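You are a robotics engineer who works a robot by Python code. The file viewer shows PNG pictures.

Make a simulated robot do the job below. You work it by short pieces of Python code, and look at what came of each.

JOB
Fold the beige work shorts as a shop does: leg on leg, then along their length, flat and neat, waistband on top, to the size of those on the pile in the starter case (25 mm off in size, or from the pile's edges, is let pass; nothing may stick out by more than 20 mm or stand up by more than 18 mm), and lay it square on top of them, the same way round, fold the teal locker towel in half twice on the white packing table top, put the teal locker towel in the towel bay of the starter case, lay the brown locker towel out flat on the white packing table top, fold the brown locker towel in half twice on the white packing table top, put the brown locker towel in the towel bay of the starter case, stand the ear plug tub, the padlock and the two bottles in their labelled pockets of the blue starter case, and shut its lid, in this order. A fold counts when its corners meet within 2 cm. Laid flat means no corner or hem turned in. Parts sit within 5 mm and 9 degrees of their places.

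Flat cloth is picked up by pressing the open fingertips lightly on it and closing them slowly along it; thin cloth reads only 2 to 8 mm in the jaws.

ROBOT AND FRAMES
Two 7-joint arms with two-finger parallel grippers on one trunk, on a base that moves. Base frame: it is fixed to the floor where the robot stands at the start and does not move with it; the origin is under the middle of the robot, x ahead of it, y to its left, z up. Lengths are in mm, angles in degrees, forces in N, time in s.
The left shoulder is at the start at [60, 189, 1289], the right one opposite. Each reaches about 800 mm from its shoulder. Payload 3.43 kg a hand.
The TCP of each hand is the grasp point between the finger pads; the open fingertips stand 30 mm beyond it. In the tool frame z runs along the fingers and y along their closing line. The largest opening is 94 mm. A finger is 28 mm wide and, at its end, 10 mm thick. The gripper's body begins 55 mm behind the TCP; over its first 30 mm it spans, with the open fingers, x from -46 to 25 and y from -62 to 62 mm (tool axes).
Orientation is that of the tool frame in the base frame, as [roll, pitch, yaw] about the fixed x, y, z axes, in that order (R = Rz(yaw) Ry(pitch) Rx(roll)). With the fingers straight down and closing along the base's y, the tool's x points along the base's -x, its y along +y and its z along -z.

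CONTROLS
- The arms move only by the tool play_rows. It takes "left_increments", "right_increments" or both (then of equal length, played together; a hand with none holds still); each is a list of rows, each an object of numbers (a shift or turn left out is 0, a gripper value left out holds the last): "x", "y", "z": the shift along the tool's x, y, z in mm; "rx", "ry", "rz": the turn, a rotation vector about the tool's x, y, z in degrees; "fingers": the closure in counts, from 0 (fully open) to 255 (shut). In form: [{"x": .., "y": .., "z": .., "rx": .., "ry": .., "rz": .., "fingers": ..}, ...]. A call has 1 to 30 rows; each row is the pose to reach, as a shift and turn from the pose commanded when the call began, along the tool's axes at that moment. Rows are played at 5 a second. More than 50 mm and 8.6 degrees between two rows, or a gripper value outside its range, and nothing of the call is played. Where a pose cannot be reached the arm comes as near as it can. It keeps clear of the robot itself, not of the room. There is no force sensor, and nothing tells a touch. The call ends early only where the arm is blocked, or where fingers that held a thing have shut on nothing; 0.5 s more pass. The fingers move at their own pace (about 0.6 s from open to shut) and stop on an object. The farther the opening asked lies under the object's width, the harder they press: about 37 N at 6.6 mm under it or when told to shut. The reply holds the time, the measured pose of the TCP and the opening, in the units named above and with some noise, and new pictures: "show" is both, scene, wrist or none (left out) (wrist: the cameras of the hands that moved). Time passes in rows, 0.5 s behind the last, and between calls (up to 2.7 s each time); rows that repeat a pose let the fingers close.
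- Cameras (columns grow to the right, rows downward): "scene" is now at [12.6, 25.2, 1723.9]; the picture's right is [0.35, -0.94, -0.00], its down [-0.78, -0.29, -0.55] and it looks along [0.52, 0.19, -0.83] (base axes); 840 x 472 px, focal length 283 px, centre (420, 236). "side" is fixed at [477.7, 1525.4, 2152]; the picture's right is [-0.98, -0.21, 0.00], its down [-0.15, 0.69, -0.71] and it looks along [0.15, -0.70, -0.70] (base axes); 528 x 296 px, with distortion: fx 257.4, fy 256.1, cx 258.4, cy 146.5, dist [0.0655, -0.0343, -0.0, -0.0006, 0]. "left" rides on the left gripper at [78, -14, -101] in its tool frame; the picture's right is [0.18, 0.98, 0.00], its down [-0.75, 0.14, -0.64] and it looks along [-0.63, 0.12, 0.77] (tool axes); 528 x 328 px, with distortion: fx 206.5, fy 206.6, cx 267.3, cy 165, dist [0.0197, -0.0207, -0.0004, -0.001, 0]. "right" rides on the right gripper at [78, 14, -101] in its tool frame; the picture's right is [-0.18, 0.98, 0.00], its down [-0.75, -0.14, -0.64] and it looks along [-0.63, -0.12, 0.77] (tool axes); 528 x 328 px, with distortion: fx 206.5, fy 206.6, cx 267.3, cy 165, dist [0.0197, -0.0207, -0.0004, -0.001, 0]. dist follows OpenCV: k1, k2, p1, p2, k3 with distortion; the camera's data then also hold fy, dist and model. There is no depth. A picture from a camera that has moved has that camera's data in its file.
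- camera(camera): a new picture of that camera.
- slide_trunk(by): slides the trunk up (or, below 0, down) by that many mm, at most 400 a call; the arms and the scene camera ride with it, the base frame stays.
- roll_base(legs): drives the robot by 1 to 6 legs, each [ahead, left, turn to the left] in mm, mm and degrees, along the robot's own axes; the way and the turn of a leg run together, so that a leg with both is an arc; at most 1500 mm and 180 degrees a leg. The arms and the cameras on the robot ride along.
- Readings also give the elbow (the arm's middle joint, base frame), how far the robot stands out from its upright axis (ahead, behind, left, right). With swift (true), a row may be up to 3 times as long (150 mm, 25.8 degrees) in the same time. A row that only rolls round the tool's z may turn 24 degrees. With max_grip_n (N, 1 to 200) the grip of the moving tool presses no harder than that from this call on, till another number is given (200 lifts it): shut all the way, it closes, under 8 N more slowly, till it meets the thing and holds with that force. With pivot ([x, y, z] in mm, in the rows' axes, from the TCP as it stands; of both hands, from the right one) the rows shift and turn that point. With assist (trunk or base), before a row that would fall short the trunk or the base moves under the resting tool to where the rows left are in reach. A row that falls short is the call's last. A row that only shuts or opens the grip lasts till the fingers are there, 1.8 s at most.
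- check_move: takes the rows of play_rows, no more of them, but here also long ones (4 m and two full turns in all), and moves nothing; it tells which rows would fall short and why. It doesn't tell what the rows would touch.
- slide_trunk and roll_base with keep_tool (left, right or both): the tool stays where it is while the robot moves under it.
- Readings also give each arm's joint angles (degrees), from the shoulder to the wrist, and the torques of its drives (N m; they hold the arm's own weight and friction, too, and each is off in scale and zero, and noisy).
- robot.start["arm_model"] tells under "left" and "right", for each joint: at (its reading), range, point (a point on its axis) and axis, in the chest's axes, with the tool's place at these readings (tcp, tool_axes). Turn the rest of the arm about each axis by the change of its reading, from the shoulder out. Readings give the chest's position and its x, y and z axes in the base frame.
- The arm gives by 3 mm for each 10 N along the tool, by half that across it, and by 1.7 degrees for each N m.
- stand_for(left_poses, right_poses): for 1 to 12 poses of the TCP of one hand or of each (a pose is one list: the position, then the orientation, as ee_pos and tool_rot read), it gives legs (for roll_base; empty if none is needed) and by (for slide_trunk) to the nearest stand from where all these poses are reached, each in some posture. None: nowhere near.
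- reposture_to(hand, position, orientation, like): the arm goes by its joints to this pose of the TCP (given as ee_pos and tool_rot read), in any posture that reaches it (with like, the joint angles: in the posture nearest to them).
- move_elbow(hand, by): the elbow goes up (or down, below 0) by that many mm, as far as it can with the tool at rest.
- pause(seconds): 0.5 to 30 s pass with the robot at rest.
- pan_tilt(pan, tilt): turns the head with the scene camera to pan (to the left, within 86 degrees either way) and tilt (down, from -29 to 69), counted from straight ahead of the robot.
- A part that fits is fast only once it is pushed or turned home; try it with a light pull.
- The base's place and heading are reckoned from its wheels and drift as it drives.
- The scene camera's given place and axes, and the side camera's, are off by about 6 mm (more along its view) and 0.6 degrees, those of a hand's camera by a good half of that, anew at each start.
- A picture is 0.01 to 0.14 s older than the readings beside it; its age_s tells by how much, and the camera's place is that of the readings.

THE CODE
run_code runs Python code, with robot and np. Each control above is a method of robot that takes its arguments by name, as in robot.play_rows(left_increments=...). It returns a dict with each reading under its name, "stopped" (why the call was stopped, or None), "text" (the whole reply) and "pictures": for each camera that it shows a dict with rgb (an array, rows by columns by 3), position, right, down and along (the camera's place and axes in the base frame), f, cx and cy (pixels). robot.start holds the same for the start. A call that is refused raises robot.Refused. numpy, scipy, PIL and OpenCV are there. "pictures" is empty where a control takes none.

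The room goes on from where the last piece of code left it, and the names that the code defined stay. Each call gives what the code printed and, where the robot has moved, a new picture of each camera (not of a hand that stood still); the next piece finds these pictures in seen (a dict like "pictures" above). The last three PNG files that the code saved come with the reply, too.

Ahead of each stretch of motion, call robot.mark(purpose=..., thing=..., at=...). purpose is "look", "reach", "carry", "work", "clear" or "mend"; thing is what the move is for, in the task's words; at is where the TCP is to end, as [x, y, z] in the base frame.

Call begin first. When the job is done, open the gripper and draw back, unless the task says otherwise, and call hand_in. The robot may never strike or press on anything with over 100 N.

Request:
begin()

```text
The code runs in /workdir/runs/start0.
clock: 0.0
left_ee_pos: [440.7, 336.6, 1122.0]
left_tool_rot: [-179.8, -0.4, -179.7]
left_width: 93.8
left_joint angles: [21.4, 32.3, 8.4, 101.5, 0.2, 38.2, -21.3]
left_joint torques: [-0.6, -11.98, -10.89, -2.67, 0.04, 0.03, 0.06]
left_elbow: [260.2, 266.9, 1520.9]
right_ee_pos: [477.1, -393.1, 1134.2]
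right_tool_rot: [-179.8, 0.4, 180.0]
right_width: 93.8
right_joint angles: [26.2, 40.5, 3.5, 88.8, 0.1, 46.6, -26.3]
right_joint torques: [-1.24, -13.84, -7.45, -4.51, -0.18, 0.04, 0.05]
right_elbow: [273.9, -293.9, 1499.1]
trunk travel left (down, up): [-861.0, 129.0]
robot x, y, heading: [-2.3, -1.0, -0.1]
stands out: [530.0, 230.0, 400.0, 460.0]
chest position: [2.5, -0.1, 1288.0]
chest axes: [[1.0, 0.0, -0.0019], [0.0, 1.0, 0.0002], [0.0019, -0.0002, 1.0]]
head pan, tilt: [20.2, 56.5]
at 0 s; pictures: scene, right, left, side
```

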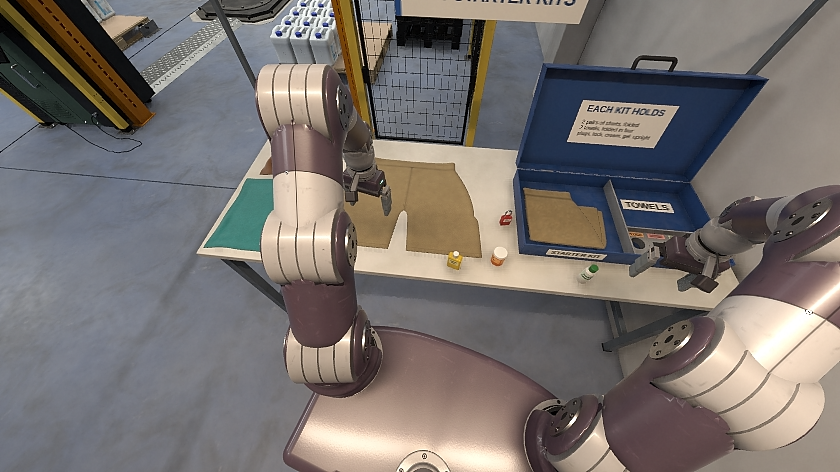

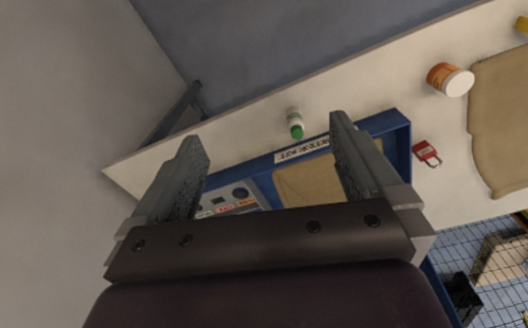

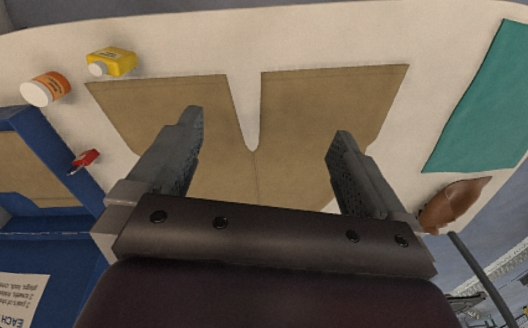

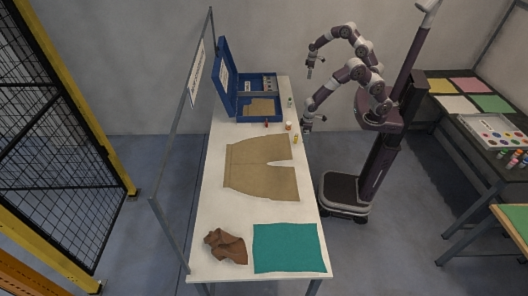

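```python
import numpy as np, cv2, json
from PIL import Image
s=robot.start
print(s.keys())
for k,v in s['pictures'].items():
    print(k,{a:(b if a!='rgb' else b.shape) for a,b in v.items()})
print(json.dumps(s['arm_model'],default=str))
print([m for m in dir(robot) if not m.startswith('_')])
def up(im,name,box=None,sc=3):
    a=im['rgb'] if isinstance(im,dict) else im
    if box: a=a[box[1]:box[3],box[0]:box[2]]
    a=cv2.resize(np.ascontiguousarray(a),None,fx=sc,fy=sc,interpolation=cv2.INTER_CUBIC)
    Image.fromarray(a).save(name)
up(s['pictures']['scene'],'a.png',(180,40,780,340),3)
up(s['pictures']['side'],'b.png',(150,0,430,296),4)
```

```text
dict_keys(['stopped', 'text', 'clock', 'left_ee_pos', 'left_tool_rot', 'left_width', 'left_joint angles', 'left_joint torques', 'left_elbow', 'right_ee_pos', 'right_tool_rot', 'right_width', 'right_joint angles', 'right_joint torques', 'right_elbow', 'trunk travel left (down, up)', 'robot x, y, heading', 'stands out', 'chest position', 'chest axes', 'head pan, tilt', 'pictures', 'arm_model'])
scene {'position': array([  12.6,   25.2, 1723.9]), 'right': array([ 3.455e-01, -9.384e-01, -8.000e-04]), 'down': array([-0.7833, -0.2879, -0.5509]), 'along': array([ 0.5167,  0.191 , -0.8346]), 'f': 282.6, 'cx': 420.0, 'cy': 236.0, 'age_s': 0.081, 'rgb': (472, 840, 3)}
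right {'position': array([ 397.7, -378.1, 1234.2]), 'right': array([ 0.1847,  0.9828, -0.0021]), 'down': array([ 0.7491, -0.1394,  0.6476]), 'along': array([ 0.6362, -0.1212, -0.7619]), 'f': 206.5, 'cx': 267.3, 'cy': 165.0, 'fy': 206.6, 'dist': array([ 0.0197, -0.0207, -0.0004, -0.001 ,  0.    ]), 'model': 'radial', 'age_s': 0.083, 'rgb': (328, 528, 3)}
left {'position': array([ 363.9,  321.3, 1223.4]), 'right': array([-0.1884,  0.982 , -0.0029]), 'down': array([0.7586, 0.1474, 0.6347]), 'along': array([ 0.6238,  0.1175, -0.7727]), 'f': 206.5, 'cx': 267.3, 'cy': 165.0, 'fy': 206.6, 'dist': array([ 0.0197, -0.0207, -0.0004, -0.001 ,  0.    ]), 'model': 'radial', 'age_s': 0.086, 'rgb': (328, 528, 3)}
side {'position': array([ 477.7, 1525.4, 2152. ]), 'right': array([-0.9783, -0.2071,  0.    ]), 'down': array([-0.1452,  0.6861, -0.7129]), 'along': array([ 0.1476, -0.6975, -0.7013]), 'f': 257.4, 'cx': 258.4, 'cy': 146.5, 'fy': 256.1, 'dist': array([ 0.0655, -0.0343, -0.    , -0.0006,  0.    ]), 'model': 'radial', 'age_s': 0.09, 'rgb': (296, 528, 3)}
{"left": {"at": [21.4, 32.3, 8.38, 101.52, 0.16, 38.18, -21.26], "range": [[-129.0, 129.0], [-18.0, 155.0], [-26.0, 95.0], [2.0, 147.0], [-164.0, 164.0], [-115.0, 55.0], [-172.0, 172.0]], "point": [[57.7, 189.0, -99.5], [57.5, 189.0, 0.5], [136.2, 220.0, 134.8], [256.9, 267.4, 232.8], [331.9, 296.7, 185.8], [437.1, 337.8, 40.7], [436.9, 337.5, -29.3]], "axis": [[-0.0019, 0.0002, 1.0], [-0.3648, 0.9311, -0.0009], [-0.3648, 0.9311, -0.0009], [-0.3648, 0.9311, -0.0009], [-0.5721, -0.2234, 0.7891], [-0.3668, 0.9303, -0.0026], [0.0037, 0.0042, 1.0]], "slides": [false, false, false, false, false, false, false], "tcp": [436.4, 336.9, -164.3], "tool_axes": [[-1.0, -0.0046, 0.0037], [-0.0046, 1.0, -0.0042], [-0.0037, -0.0042, -1.0]]}, "right":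 {"at": [26.25, 40.52, 3.51, 88.81, 0.14, 46.59, -26.32], "range": [[-129.0, 129.0], [-18.0, 155.0], [-26.0, 95.0], [2.0, 147.0], [-164.0, 164.0], [-115.0, 55.0], [-172.0, 172.0]], "point": [[57.7, -188.6, -99.5], [57.5, -188.6, 0.5], [149.8, -234.2, 121.4], [270.9, -294.0, 211.7], [349.1, -332.5, 178.4], [470.3, -392.2, 53.6], [471.1, -392.4, -16.4]], "axis": [[0.0019, -0.0002, -1.0], [0.4423, 0.8969, 0.0007], [0.4423, 0.8969, 0.0007], [0.4423, 0.8969, 0.0007], [0.659, -0.3244, -0.6786], [0.4437, 0.8962, 0.0025], [0.0117, -0.003, -0.9999]], "slides": [false, false, false, false, false, false, false], "tcp": [472.7, -392.8, -151.4], "tool_axes": [[-0.9999, 0.0004, -0.0117], [0.0004, 1.0, -0.003], [0.0117, -0.003, -0.9999]]}}
['Refused', 'start']
at 0 s; pictures: a.png, b.png
```

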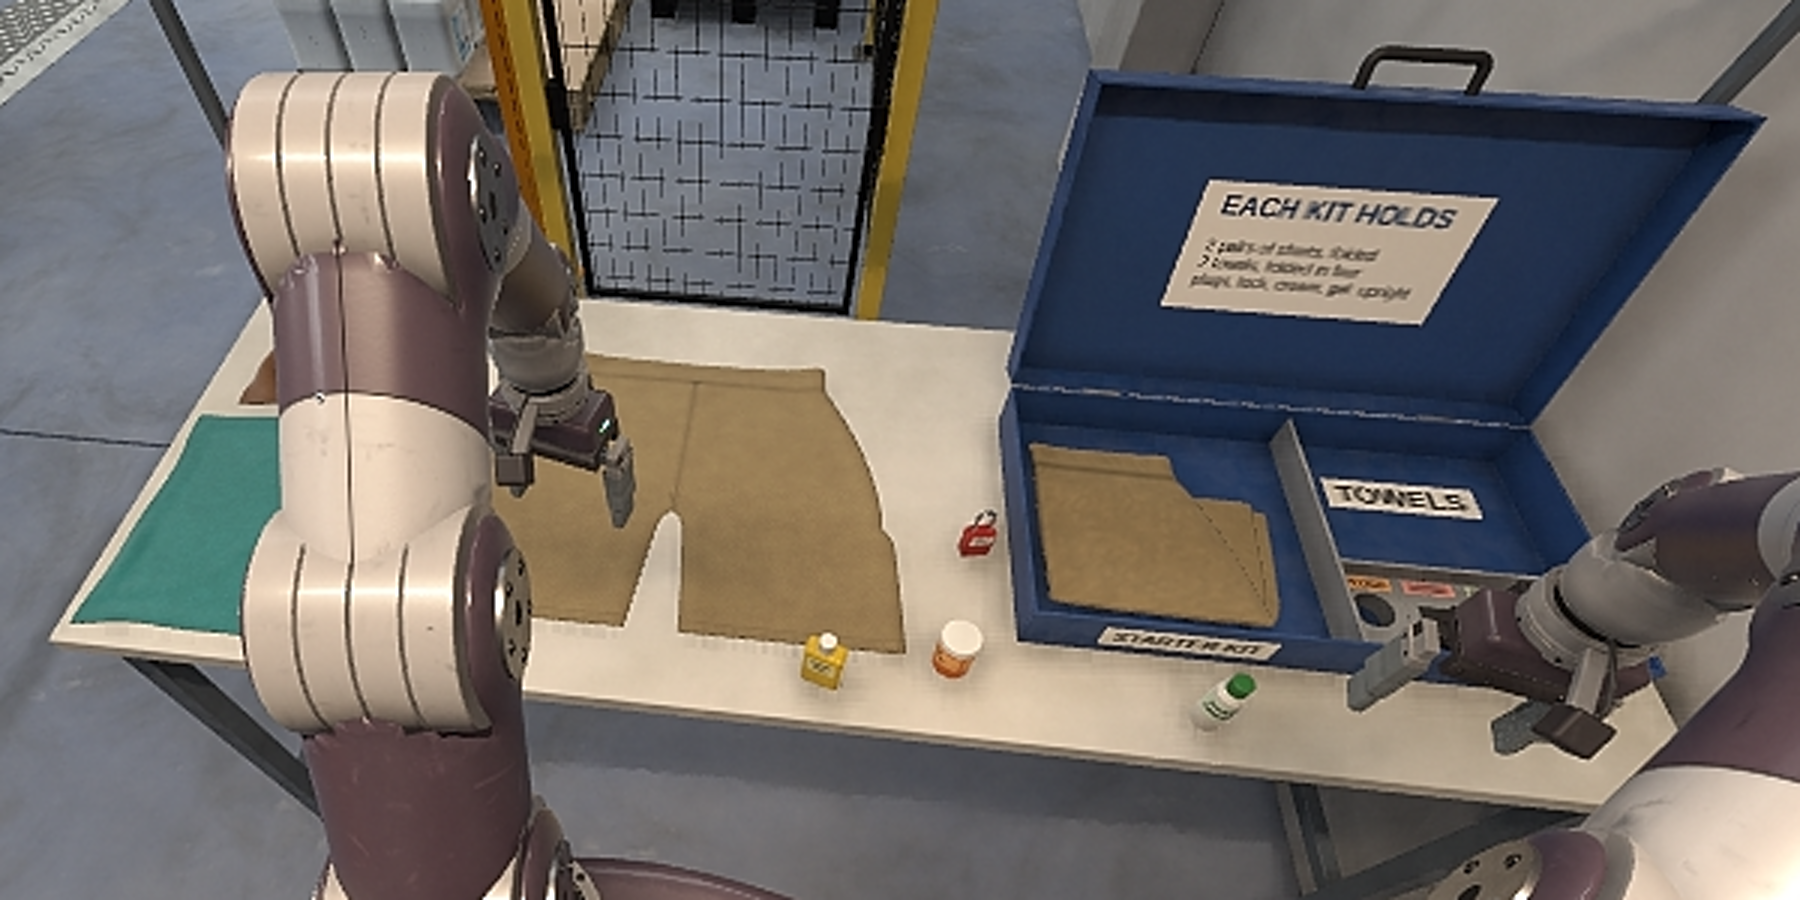

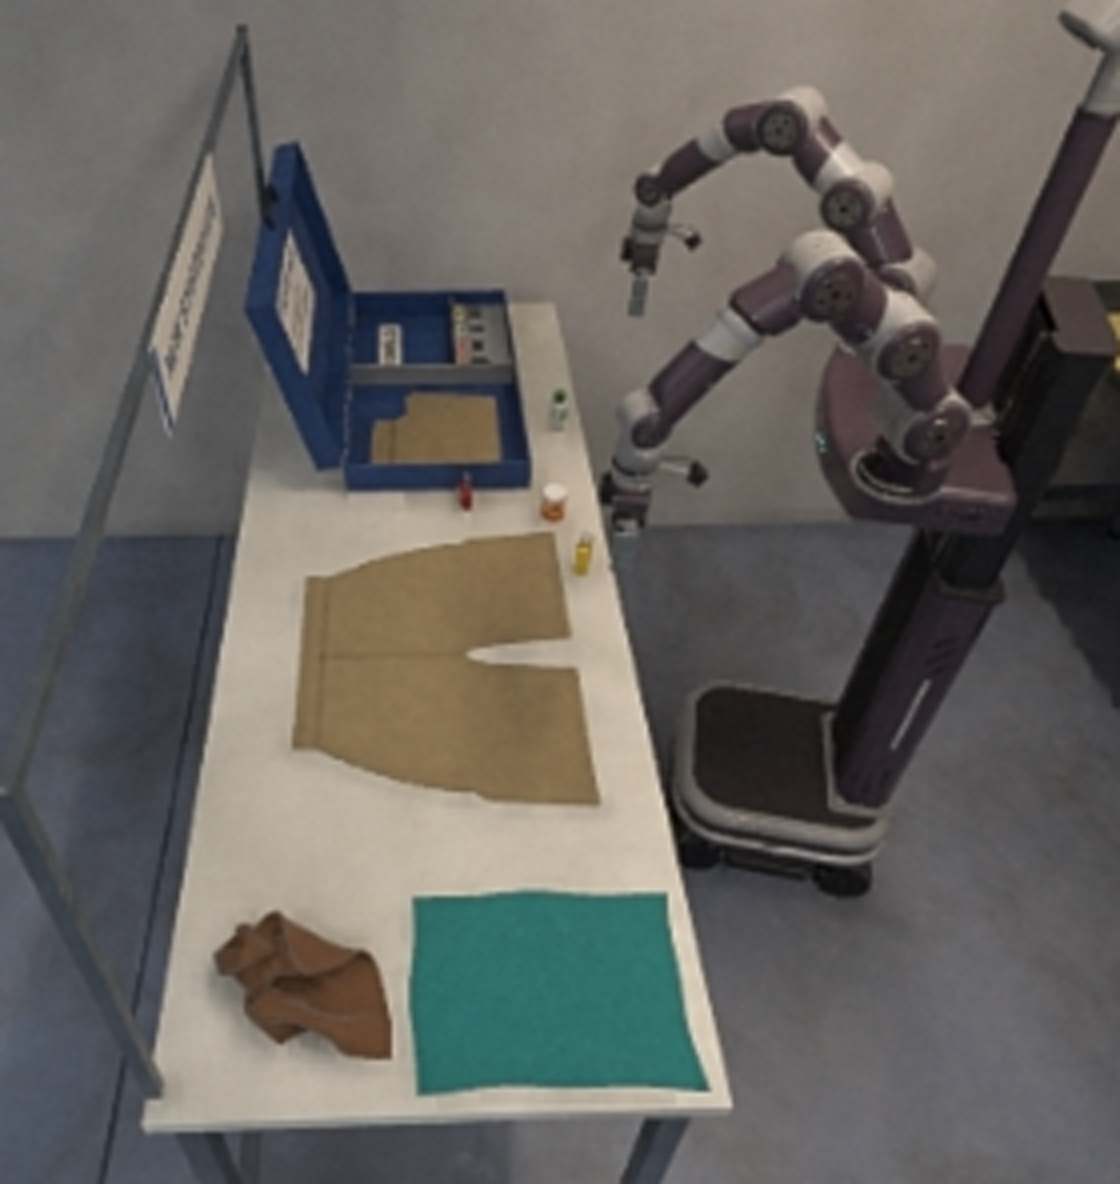

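```python
from scipy.spatial.transform import Rotation as Rot
np.set_printoptions(precision=1,suppress=True,linewidth=160)
def Kd(c):
    K=np.array([[c['f'],0,c['cx']],[0,c.get('fy',c['f']),c['cy']],[0,0,1.]]); d=np.array(c.get('dist',np.zeros(5)),float); return K,d
def Rc(c): return np.array([c['right'],c['down'],c['along']],float).T
def ray(c,uv):
    K,d=Kd(c); p=cv2.undistortPoints(np.array(uv,float).reshape(-1,1,2),K,d).reshape(-1,2)
    v=np.c_[p,np.ones(len(p))]@Rc(c).T
    v/=np.linalg.norm(v,axis=1)[:,None]
    return v if np.ndim(uv)>1 else v[0]
def onz(c,uv,z):
    v=ray(c,uv); o=np.array(c['position'],float)
    t=(z-o[2])/v[...,2]
    return o+v*np.expand_dims(t,-1)
def proj(c,P):
    P=np.array(P,float); K,d=Kd(c); q=(P.reshape(-1,3)-c['position'])@Rc(c)
    x=q[:,0]/q[:,2]; y=q[:,1]/q[:,2]; r2=x*x+y*y
    r2c=np.minimum(r2,2.6)
    k=1+d[0]*r2c+d[1]*r2c**2+d[4]*r2c**3
    xd=x*k+2*d[2]*x*y+d[3]*(r2+2*x*x); yd=y*k+d[2]*(r2+2*y*y)+2*d[3]*x*y
    uv=np.c_[K[0,0]*xd+K[0,2],K[1,1]*yd+K[1,2]]
    uv[q[:,2]<1]=-1e4
    return uv.reshape(P.shape[:-1]+(2,))
def tri(obs):
    A=np.zeros((3,3));b=np.zeros(3)
    for c,uv in obs:
        v=ray(c,uv);M=np.eye(3)-np.outer(v,v);A+=M;b+=M@c['position']
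    P=np.linalg.solve(A,b)
    return P,[np.round(proj(c,P)-uv,1) for c,uv in obs]
def cam(name,n=1):
    acc=None
    for i in range(n):
        r=robot.camera(camera=name); c=r['pictures'][name]
        acc=c['rgb'].astype(float) if acc is None else acc+c['rgb']
    c=dict(c); c['rgb']=(acc/n).round().astype(np.uint8); return c
P0=s['pictures']
sc,sd,lf,rt=P0['scene'],P0['side'],P0['left'],P0['right']
print(tri([(sc,(481.5,257.2)),(sd,(288,132.8)),(lf,(84,83))]))
print(tri([(sc,(406,250)),(sd,(292.2,159)),(lf,(226,73.5))]))
print(tri([(sc,(388,248)),(sd,(294.6,167.3)),(lf,(261,71.5))]))
print(tri([(sc,(404,210)),(sd,(266.5,163.3)),(lf,(253,151))]))
print(tri([(sc,(454,163)),(sd,(226.3,144))]))
print(tri([(sc,(204.6,247)),(sd,(327,272))]))
print(tri([(sc,(247,178.3)),(sd,(254.2,273))]))
print(tri([(sd,(299.6,200.6)),(lf,(409,64))]))
print(tri([(sd,(253.2,224)),(lf,(421,172))]))
up(lf,'a.png',None,3);up(rt,'b.png',None,3)
```

```text
(array([565.7, -10. , 808.5]), [array([-0.6,  0.8]), array([-0.1, -0. ]), array([-0.8,  1.1])])
(array([498.4, 263.3, 807.6]), [array([-0.6,  0.8]), array([0.2, 0.1]), array([-1. ,  2.7])])
(array([479.6, 330.8, 805.9]), [array([-1.1,  1.8]), array([-0.6, -0.6]), array([0.4, 1.4])])
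(array([670.5, 341. , 807.2]), [array([-0.6,  1.4]), array([0., 0.]), array([-0.6,  2.5])])
(array([998.6, 224.2, 823. ]), [array([-0.4,  0.5]), array([-0.2, -0.3])])
(array([249.3, 983.6, 808.5]), [array([-0.5,  0.4]), array([-0.4, -0.2])])
(array([ 597.5, 1065.3,  813.5]), [array([-0.3,  0.3]), array([-0.3, -0.3])])
(array([414.1, 598.3, 805.2]), [array([0.3, 0.1]), array([-0.7,  1.1])])
(array([657.4, 805.6, 795.2]), [array([0.5, 0.3]), array([-0.9,  1. ])])
at 0 s; pictures: a.png, b.png
```

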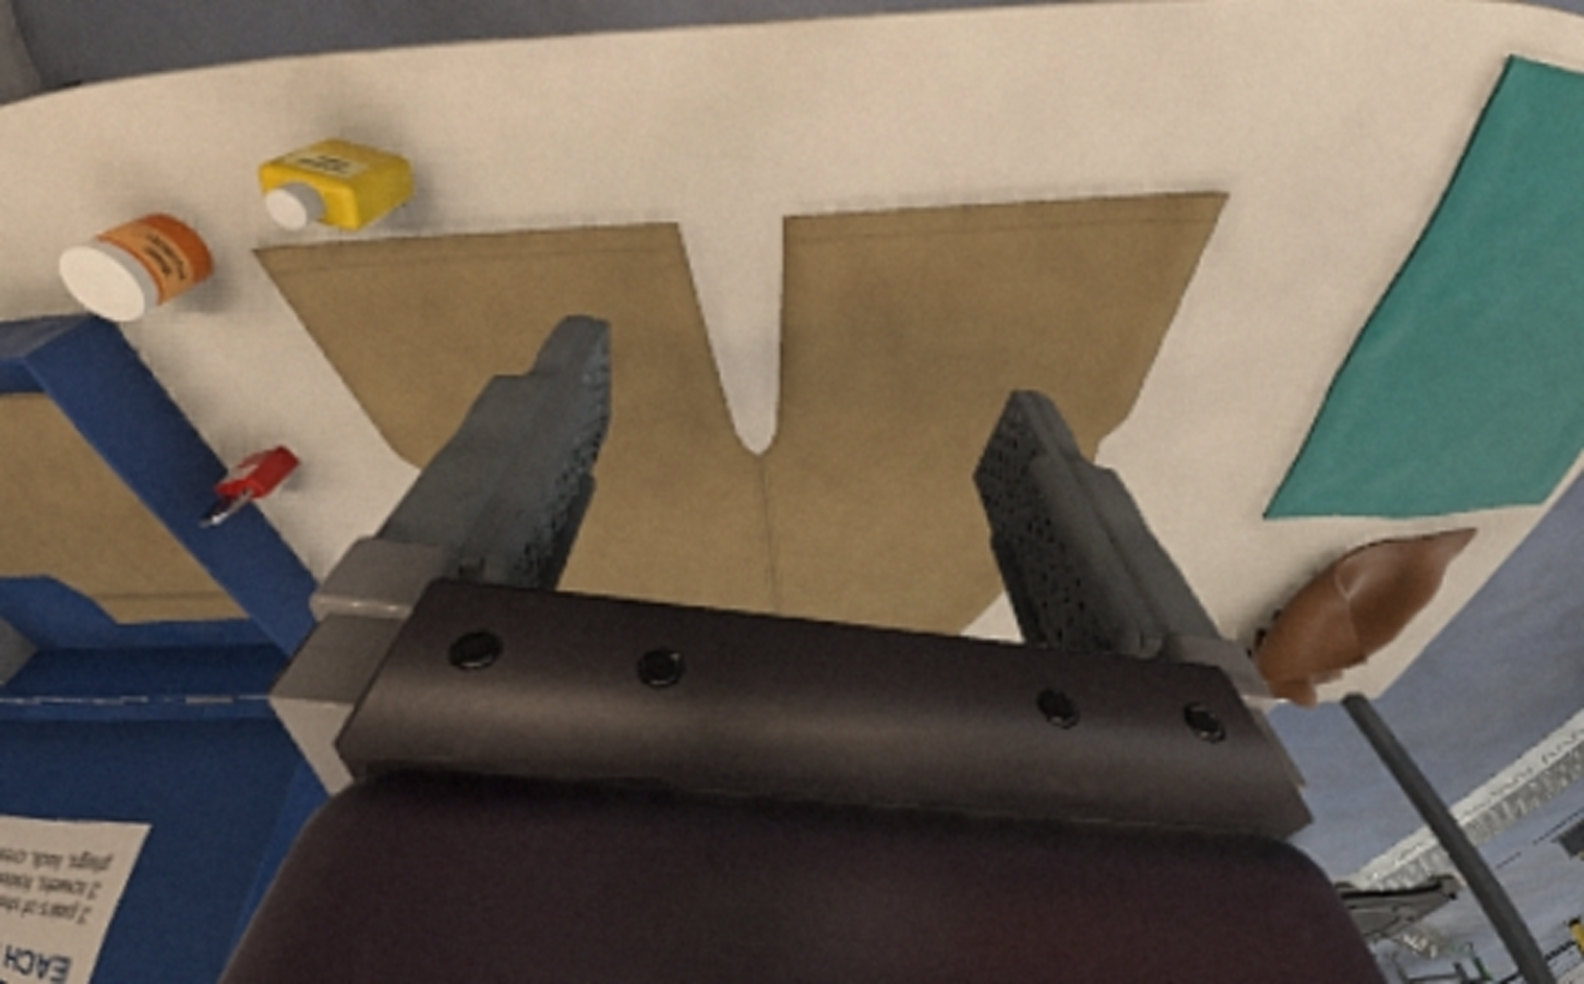

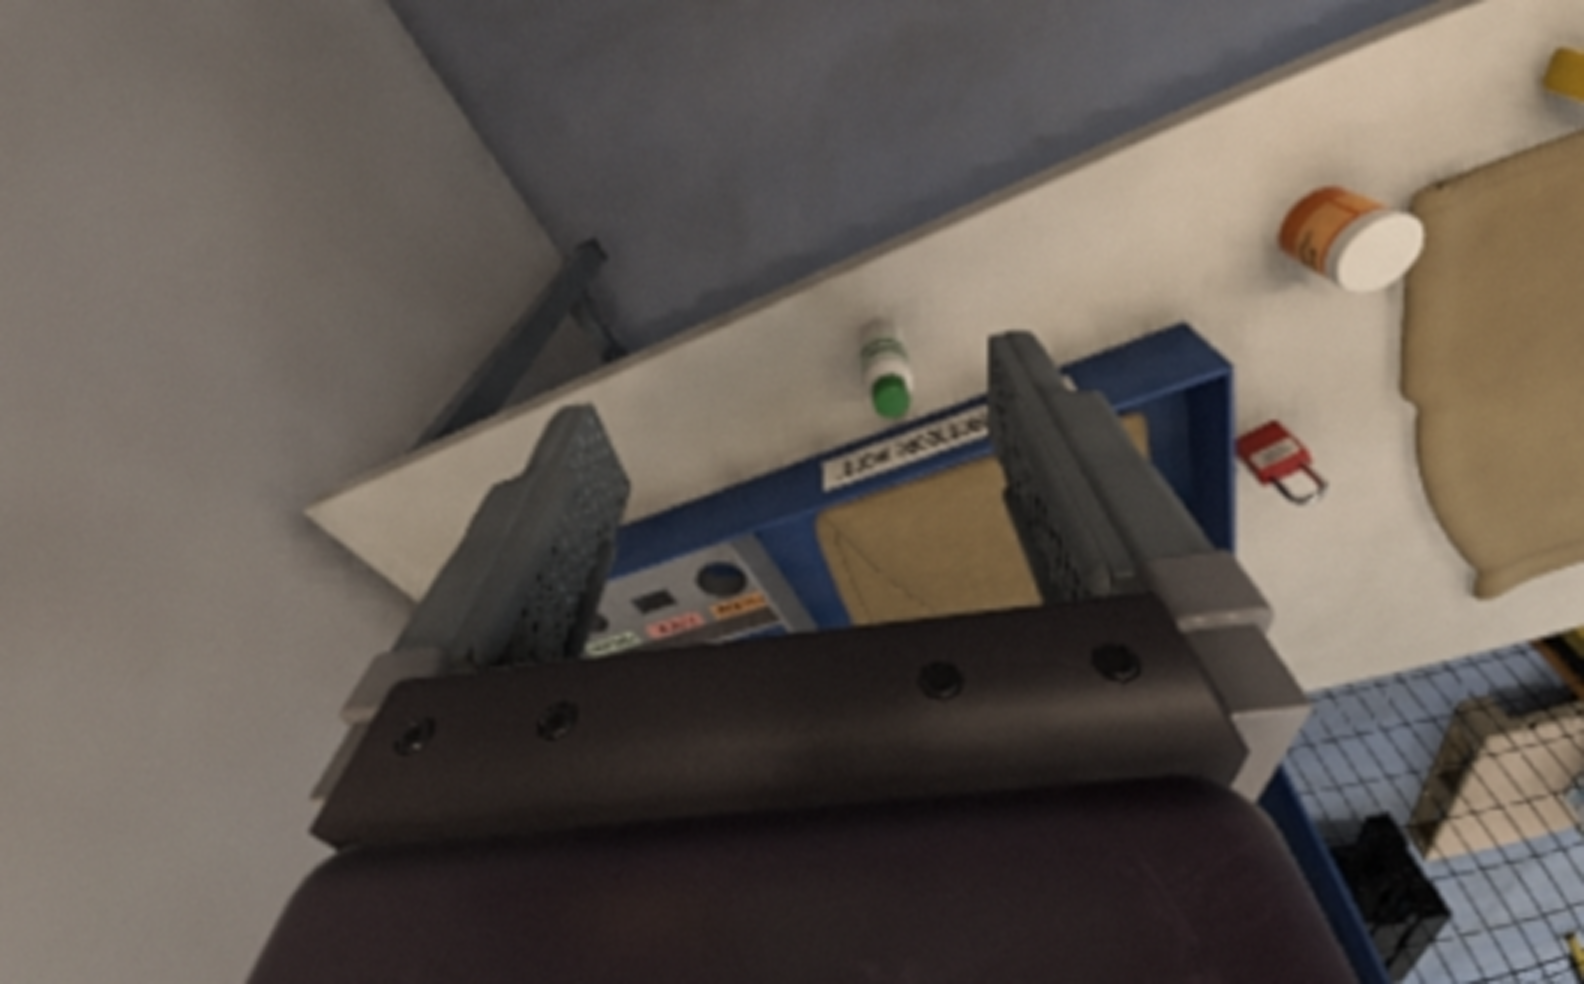

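```python
ZT=805.
pts=[onz(sc,p,ZT) for p in [(197,252.5),(360,272),(500,288),(700,307)]]
print(np.array(pts))
pts2=[onz(sd,p,ZT) for p in [(332.8,276.8),(288.6,75.6),(186,280),(211,121)]]
print(np.array(pts2))
print(onz(rt,(102,171),ZT),onz(rt,(493,0),ZT))
def ortho(c,z,u0,u1,v0,v1,res=1.0,grid=50,name=None,T=None,marks=None):
    # table frame: u ahead, v left ; picture: up = +u, right = -v
    us=np.arange(u1,u0,-res); vs=np.arange(v1,v0,-res)
    U,V=np.meshgrid(us,vs,indexing='ij')
    P=t2b(np.stack([U,V,np.full_like(U,z)],-1))
    uv=proj(c,P).astype(np.float32)
    im=cv2.remap(np.ascontiguousarray(c['rgb']),uv[...,0],uv[...,1],cv2.INTER_CUBIC)
    if grid:
        ov=im.copy()
        for u in np.arange(np.ceil(u0/grid)*grid,u1,grid):
            y=int(round((u1-u)/res)); cv2.line(ov,(0,y),(im.shape[1],y),(0,255,255),1)
        for v in np.arange(np.ceil(v0/grid)*grid,v1,grid):
            x=int(round((v1-v)/res)); cv2.line(ov,(x,0),(x,im.shape[0]),(0,255,255),1)
        im=cv2.addWeighted(ov,0.3,im,0.7,0)
        for u in np.arange(np.ceil(u0/grid)*grid,u1,grid):
            y=int(round((u1-u)/res)); cv2.putText(im,str(int(u)),(2,y-2),0,0.42,(255,0,0),1,cv2.LINE_AA)
        for v in np.arange(np.ceil(v0/grid)*grid,v1,grid):
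            x=int(round((v1-v)/res)); cv2.putText(im,str(int(v)),(x+2,12),0,0.42,(255,0,0),1,cv2.LINE_AA)
    if marks is not None:
        for m in marks:
            cv2.drawMarker(im,(int(round((v1-m[1])/res)),int(round((u1-m[0])/res))),(255,0,255),cv2.MARKER_CROSS,10,1)
    if name: Image.fromarray(im).save(name)
    return im
a=pts[0];b=pts[-1]
print(np.degrees(np.arctan2(-(a[0]-b[0]),a[1]-b[1])))
a=pts2[0];b=pts2[1]
print(np.degrees(np.arctan2(-(a[0]-b[0]),a[1]-b[1])))
```

```text
[[ 223.   995.6  805. ]
 [ 361.6  384.3  805. ]
 [ 474.3 -100.1  805. ]
 [ 637.5 -740.2  805. ]]
[[ 219.1  999.1  805. ]
 [ 673.4 -903.4  805. ]
 [ 911.4 1160.   805. ]
 [1207.5  -29.   805. ]]
[ 693.6 -903.1  805. ] [470.6  -8.9 805. ]
13.429893526953109
13.430620763230323
at 0 s; pictures: none, as the robot has not moved
```

```python
TH=13.4
def Rz(a): return Rot.from_euler('z',a,degrees=True).as_matrix()
RT=Rz(TH); OT=np.zeros(3)
def t2b(P): return np.array(P,float)@RT.T+OT
def b2t(P): return (np.array(P,float)-OT)@RT
sc=cam('scene',6); sd=cam('side',8)
ortho(sc,ZT,400,1250,-1100,1000,1.2,100,'a.png')
ortho(sd,ZT,400,1250,-1100,1000,1.2,100,'b.png')
up(sc,'c.png',(500,160,720,280),8)
```

```text
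at 0 s; pictures: a.png, b.png, c.png
```

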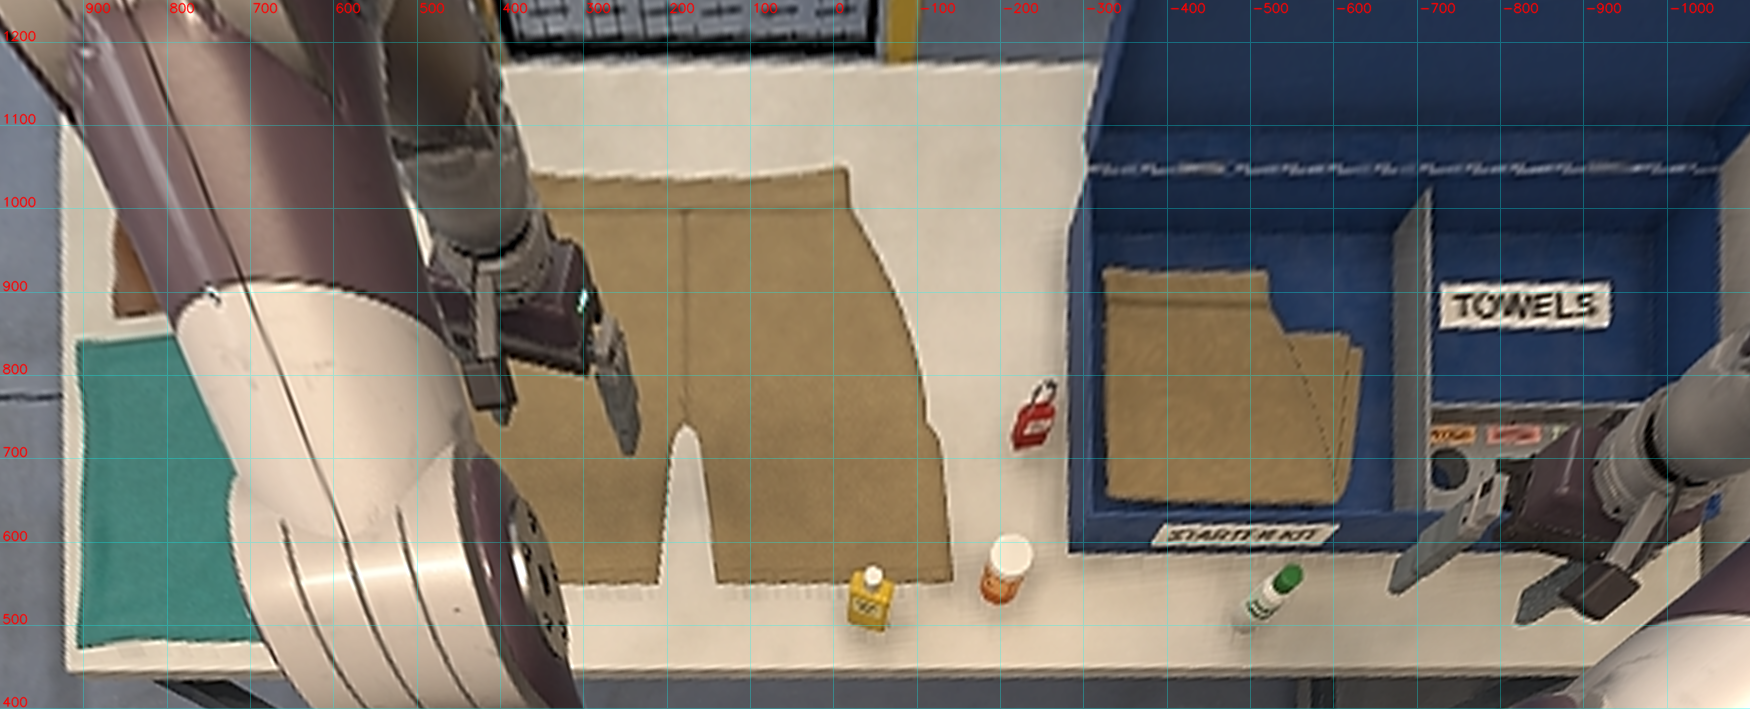

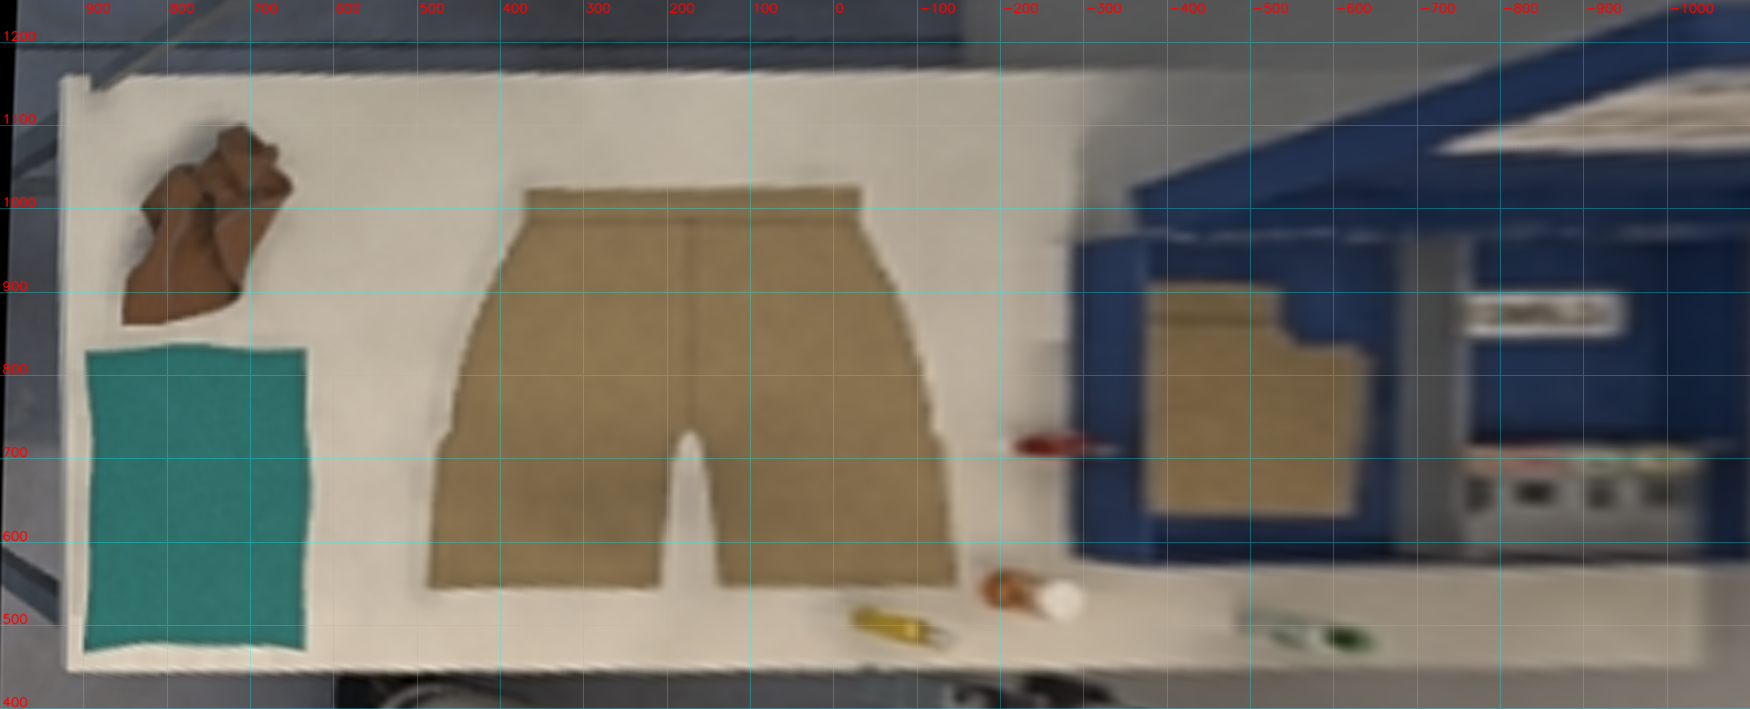

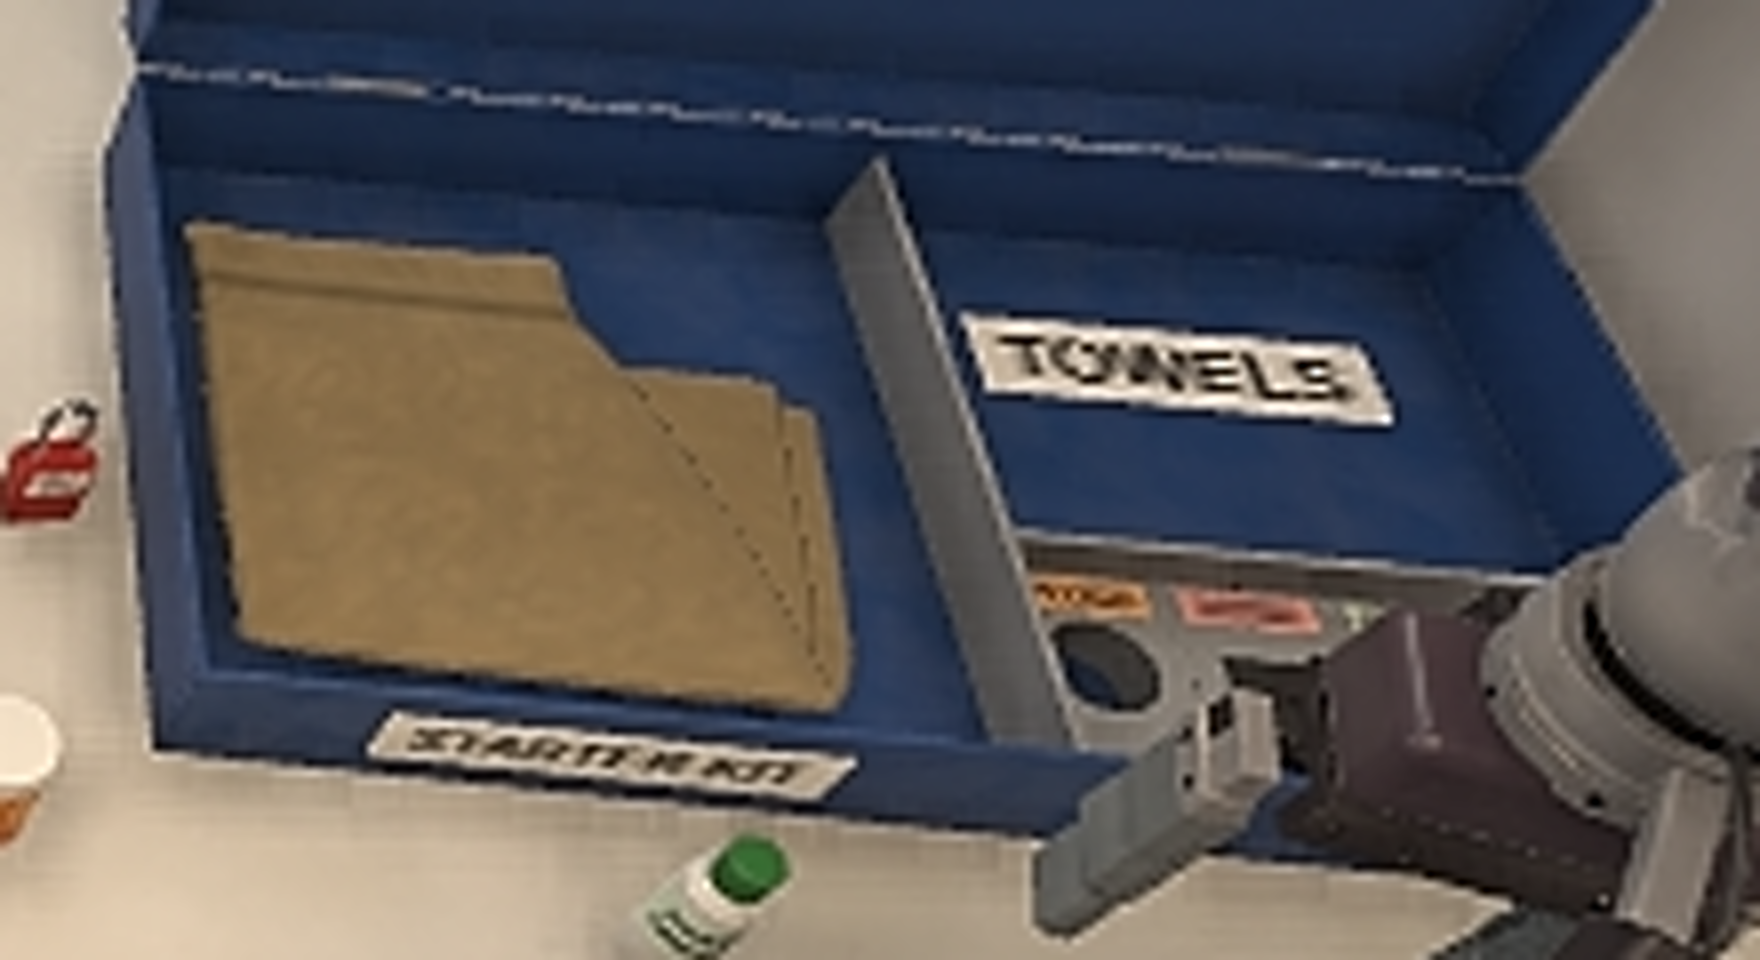

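```python
from scipy.optimize import least_squares
AM=s['arm_model']
def fk(h,q,allp=False):
    m=AM[h]; R=np.eye(3); t=np.zeros(3); pts=[]
    for i in range(7):
        p=np.array(m['point'][i]); a=np.array(m['axis'][i]); a=a/np.linalg.norm(a)
        pts.append(R@p+t)
        Ri=Rot.from_rotvec(a*np.radians(q[i]-m['at'][i])).as_matrix()
        t=R@(p-Ri@p)+t; R=R@Ri
    P=R@np.array(m['tcp'])+t; Rt=R@np.array(m['tool_axes']).T
    return (P,Rt,np.array(pts)) if allp else (P,Rt)
for h in ('left','right'):
    print(fk(h,np.zeros(7),True))
def eul(R): return Rot.from_matrix(R).as_euler('xyz',degrees=True)
def Re(e): return Rot.from_euler('xyz',e,degrees=True).as_matrix()
RD=np.diag([-1.,1,-1])
def Rtool(yaw=0,tilt=0,taz=0):
    # in the table frame: fingers down, turned by yaw; then the fingers lean by tilt toward azimuth taz
    ax=Rz(taz)@np.array([0,-1.,0])
    return Rot.from_rotvec(ax*np.radians(tilt)).as_matrix()@Rz(yaw)@RD
def pose(p,R): return list(map(float,t2b(p)))+list(map(float,eul(RT@R)))
print(Rtool(0,30,0)[:,2])
# chest outline
for uv in [(372,326),(420,332),(480,352),(540,385),(314,395),(285,455)]:
    print(uv,onz(sc,uv,1188))
for tilt in (0,20):
  print(tilt,robot.stand_for(left_poses=[pose([575,460,833],Rtool(0)),pose([575,172,1100],Rtool(0)),pose([575,-120,840],Rtool(0))],
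     right_poses=[pose([1000,355,833],Rtool(0,tilt)),pose([1000,172,1000],Rtool(0,tilt)),pose([1000,-10,840],Rtool(0,tilt))])['text'])
  print(tilt,robot.stand_for(right_poses=[pose([575,460,833],Rtool(0)),pose([575,172,1100],Rtool(0)),pose([575,-120,840],Rtool(0))],
     left_poses=[pose([1000,355,833],Rtool(0,tilt)),pose([1000,172,1000],Rtool(0,tilt)),pose([1000,-10,840],Rtool(0,tilt))])['text'])
up(sd,'a.png',(290,0,528,296),5)
```

```text
(array([ 56. , 189.2, 793.4]), array([[ 1.,  0., -0.],
       [-0.,  1.,  0.],
       [ 0., -0.,  1.]]), array([[ 57.7, 189. , -99.5],
       [ 57.5, 189. ,   0.5],
       [ 57.2, 189.1, 159.2],
       [ 91.6, 189.1, 318.1],
       [ 56.8, 189.1, 404.6],
       [ 56.4, 189.2, 588.4],
       [ 56.3, 189.2, 658.4]]))
(array([  55.9, -188.4,  793.6]), array([[ 1.,  0., -0.],
       [ 0.,  1.,  0.],
       [ 0., -0.,  1.]]), array([[  57.7, -188.6,  -99.5],
       [  57.5, -188.6,    0.5],
       [  57.2, -188.6,  159.3],
       [  91.5, -188.5,  318.1],
       [  56.7, -188.5,  404.6],
       [  56.3, -188.5,  588.6],
       [  56.2, -188.5,  658.6]]))
[ 0.5  0.  -0.9]
(372, 326) [ 123.3  162.5 1188. ]
(420, 332) [ 144.    74.1 1188. ]
(480, 352) [ 148.2  -38.7 1188. ]
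(540, 385) [ 131.8 -145.9 1188. ]
(314, 395) [ -12.5  203.6 1188. ]
(285, 455) [ -95.9  202.  1188. ]
0 legs: None
by: None
0 legs: None
by: None
20 legs: None
by: None
20 legs: None
by: None
at 0 s; pictures: scene, side, a.png
```

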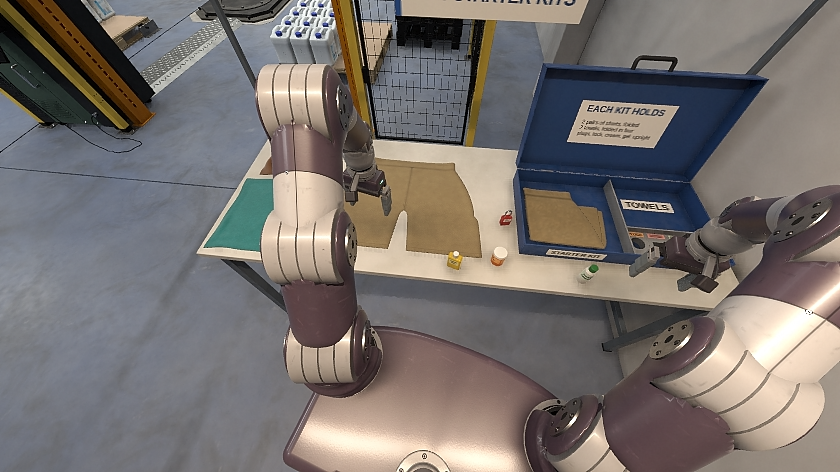

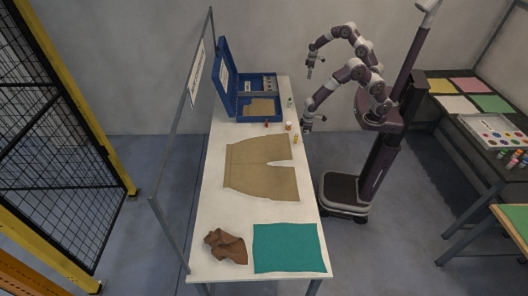

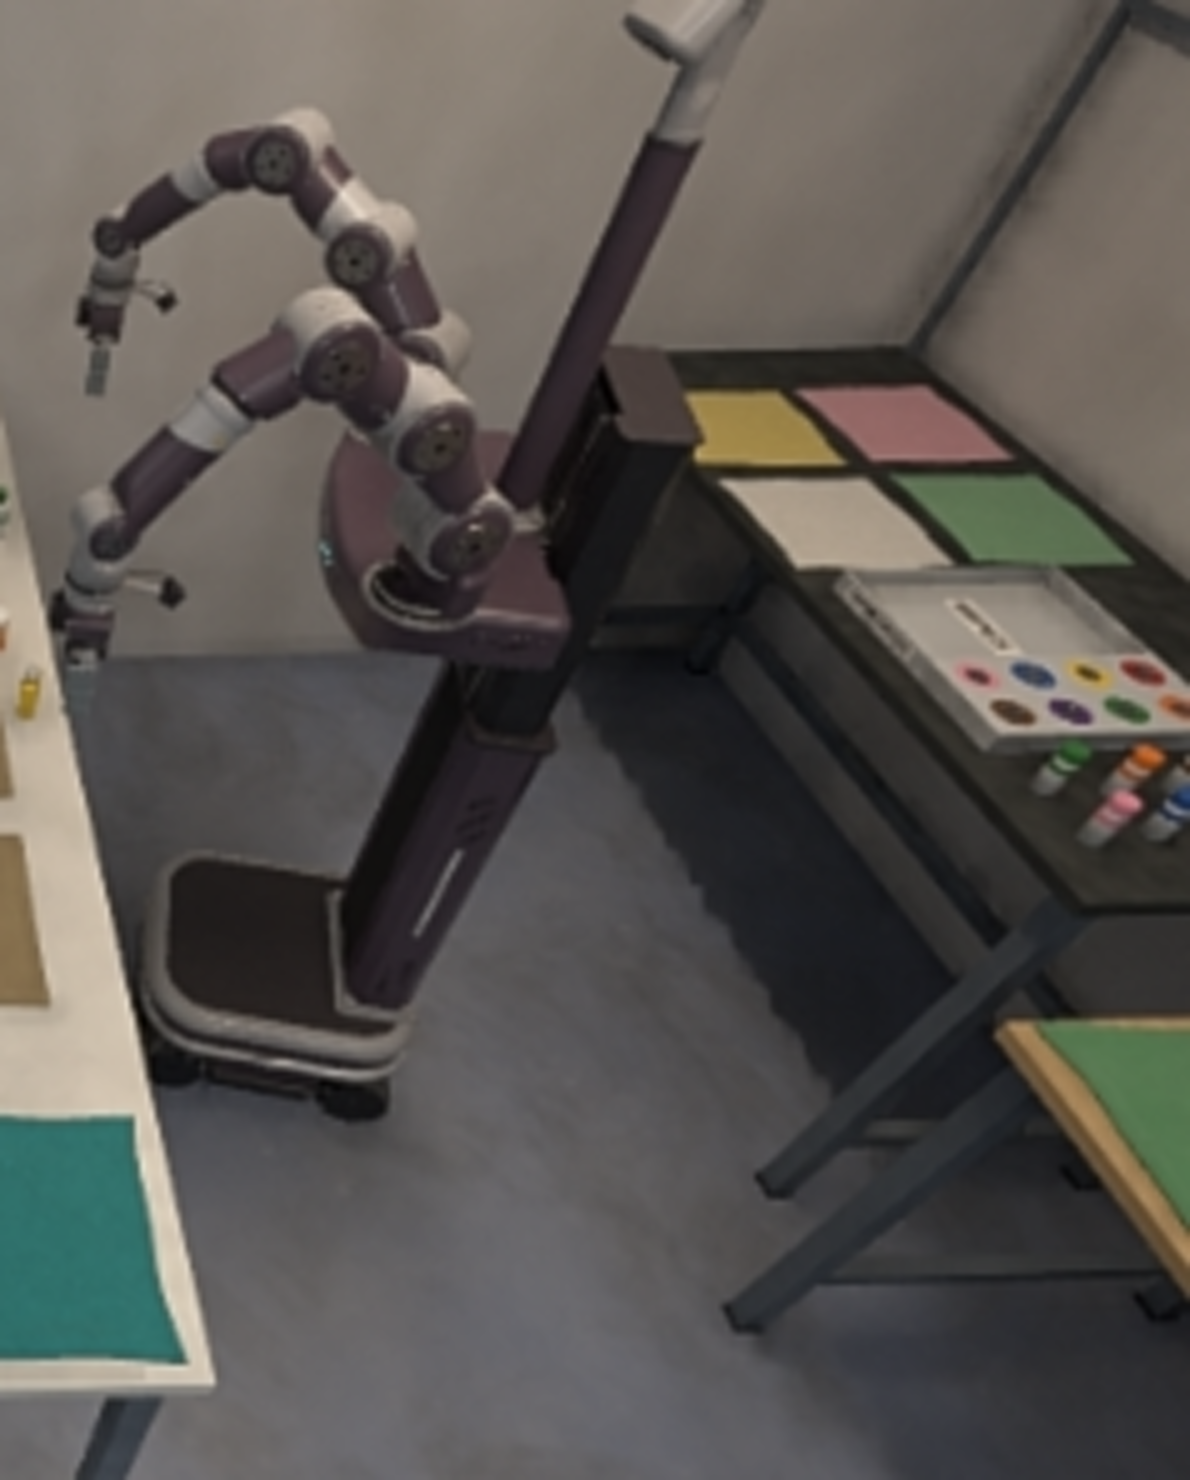

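```python
def rx_(a): c,s_=np.cos(a),np.sin(a); return np.array([[1,0,0],[0,c,-s_],[0,s_,c]])
def ry_(a): c,s_=np.cos(a),np.sin(a); return np.array([[c,0,s_],[0,1,0],[-s_,0,c]])
def rz_(a): c,s_=np.cos(a),np.sin(a); return np.array([[c,-s_,0],[s_,c,0],[0,0,1]])
RNG=np.array(AM['left']['range'])
def ikall(h,P,R,n=40):
    # chest frame; analytic over the redundant joint 2. returns list of (q, pts)
    sg=1 if h=='left' else -1
    S=np.array([57.5,189.*sg,0.5]); W=P-R[:,2]*205
    d=W-S; q1=np.arctan2(d[1],d[0]); r=np.hypot(d[0],d[1]); z=d[2]
    L1=158.7;L2=np.hypot(34.4,158.9);a2=np.arctan2(34.4,158.9);L3=np.hypot(35.2,270.3);a3=np.arctan2(-35.2,270.3)
    out=[]
    for q2 in np.radians(np.linspace(-18,155,n)):
        r2=r-L1*np.sin(q2); z2=z-L1*np.cos(q2); D=np.hypot(r2,z2)
        c=(D*D-L2*L2-L3*L3)/(2*L2*L3)
        if abs(c)>1: continue
        e=np.arccos(c); b=np.arctan2(r2,z2)-np.arctan2(L3*np.sin(e),L2+L3*np.cos(e))
        q3=b-a2-q2; q4=b+e-a3-q2-q3
        Rf=rz_(q1)@ry_(q2+q3+q4); M=Rf.T@R
        for s6 in (1,-1):
            q6=s6*np.arccos(np.clip(M[2,2],-1,1))
            q5=np.arctan2(s6*M[1,2],s6*M[0,2]); q7=np.arctan2(s6*M[2,1],-s6*M[2,0])
            q=np.degrees([q1*sg,q2,q3,q4,q5,q6,q7]); q[4]*=-sg; q[6]*=-sg
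            mg=np.min(np.minimum(q-RNG[:,0],RNG[:,1]-q))
            if mg>0:
                er=np.array([np.cos(q1),np.sin(q1),0]); ez=np.array([0,0,1.])
                p3=S+L1*(np.sin(q2)*er+np.cos(q2)*ez); p4=p3+L2*(np.sin(b)*er+np.cos(b)*ez)
                out.append((q,mg,np.array([S-[0,0,100],S,p3,p4,W,P])))
    return out
for h in ('left','right'):
    P,R=fk(h,np.array([30,40,10,90,20,40,30.]))
    o=ikall(h,P,R,174); i=np.argmin([abs(x[0][1]-40) for x in o]); print(h,o[i][0])
def chestT(st):
    # st=(u,v,heading in table frame, chest z)
    return Rz(st[2]),np.array([st[0],st[1],st[3]])
def reach(h,st,p,R):
    Rs,o=chestT(st); sol=ikall(h,Rs.T@(np.array(p)-o),Rs.T@R)
    sol=[x for x in sol if x[0][5]>-25 or True]
    if not sol: return None
    return max(sol,key=lambda x:x[1])
for zc in (1100,1165,1220):
  for dz in (833,950,1050):
    for tilt in (0,15,30):
        ok=[r for r in range(100,800,10) if reach('left',(0,0,0,zc),[57.5+r,189,dz],Rtool(0,tilt))]
        print(zc,dz,tilt,ok[0] if ok else None,ok[-1] if ok else None,end=' | ')
    print()
```

```text
left [30.  40.  10.  90.1 20.1 39.9 29.9]
right [30.  40.   9.9 90.2 20.1 39.8 29.9]
1100 833 0 100 550 | 1100 833 15 100 640 | 1100 833 30 110 680 | 
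1100 950 0 160 500 | 1100 950 15 210 620 | 1100 950 30 250 690 | 
1100 1050 0 180 390 | 1100 1050 15 240 560 | 1100 1050 30 290 670 | 
1165 833 0 100 560 | 1165 833 15 100 630 | 1165 833 30 140 670 | 
1165 950 0 110 540 | 1165 950 15 150 630 | 1165 950 30 170 690 | 
1165 1050 0 170 470 | 1165 1050 15 230 600 | 1165 1050 30 270 690 | 
1220 833 0 100 550 | 1220 833 15 120 610 | 1220 833 30 180 650 | 
1220 950 0 100 550 | 1220 950 15 100 640 | 1220 950 30 110 680 | 
1220 1050 0 150 510 | 1220 1050 15 200 620 | 1220 1050 30 230 690 |
at 0 s; pictures: none, as the robot has not moved
```

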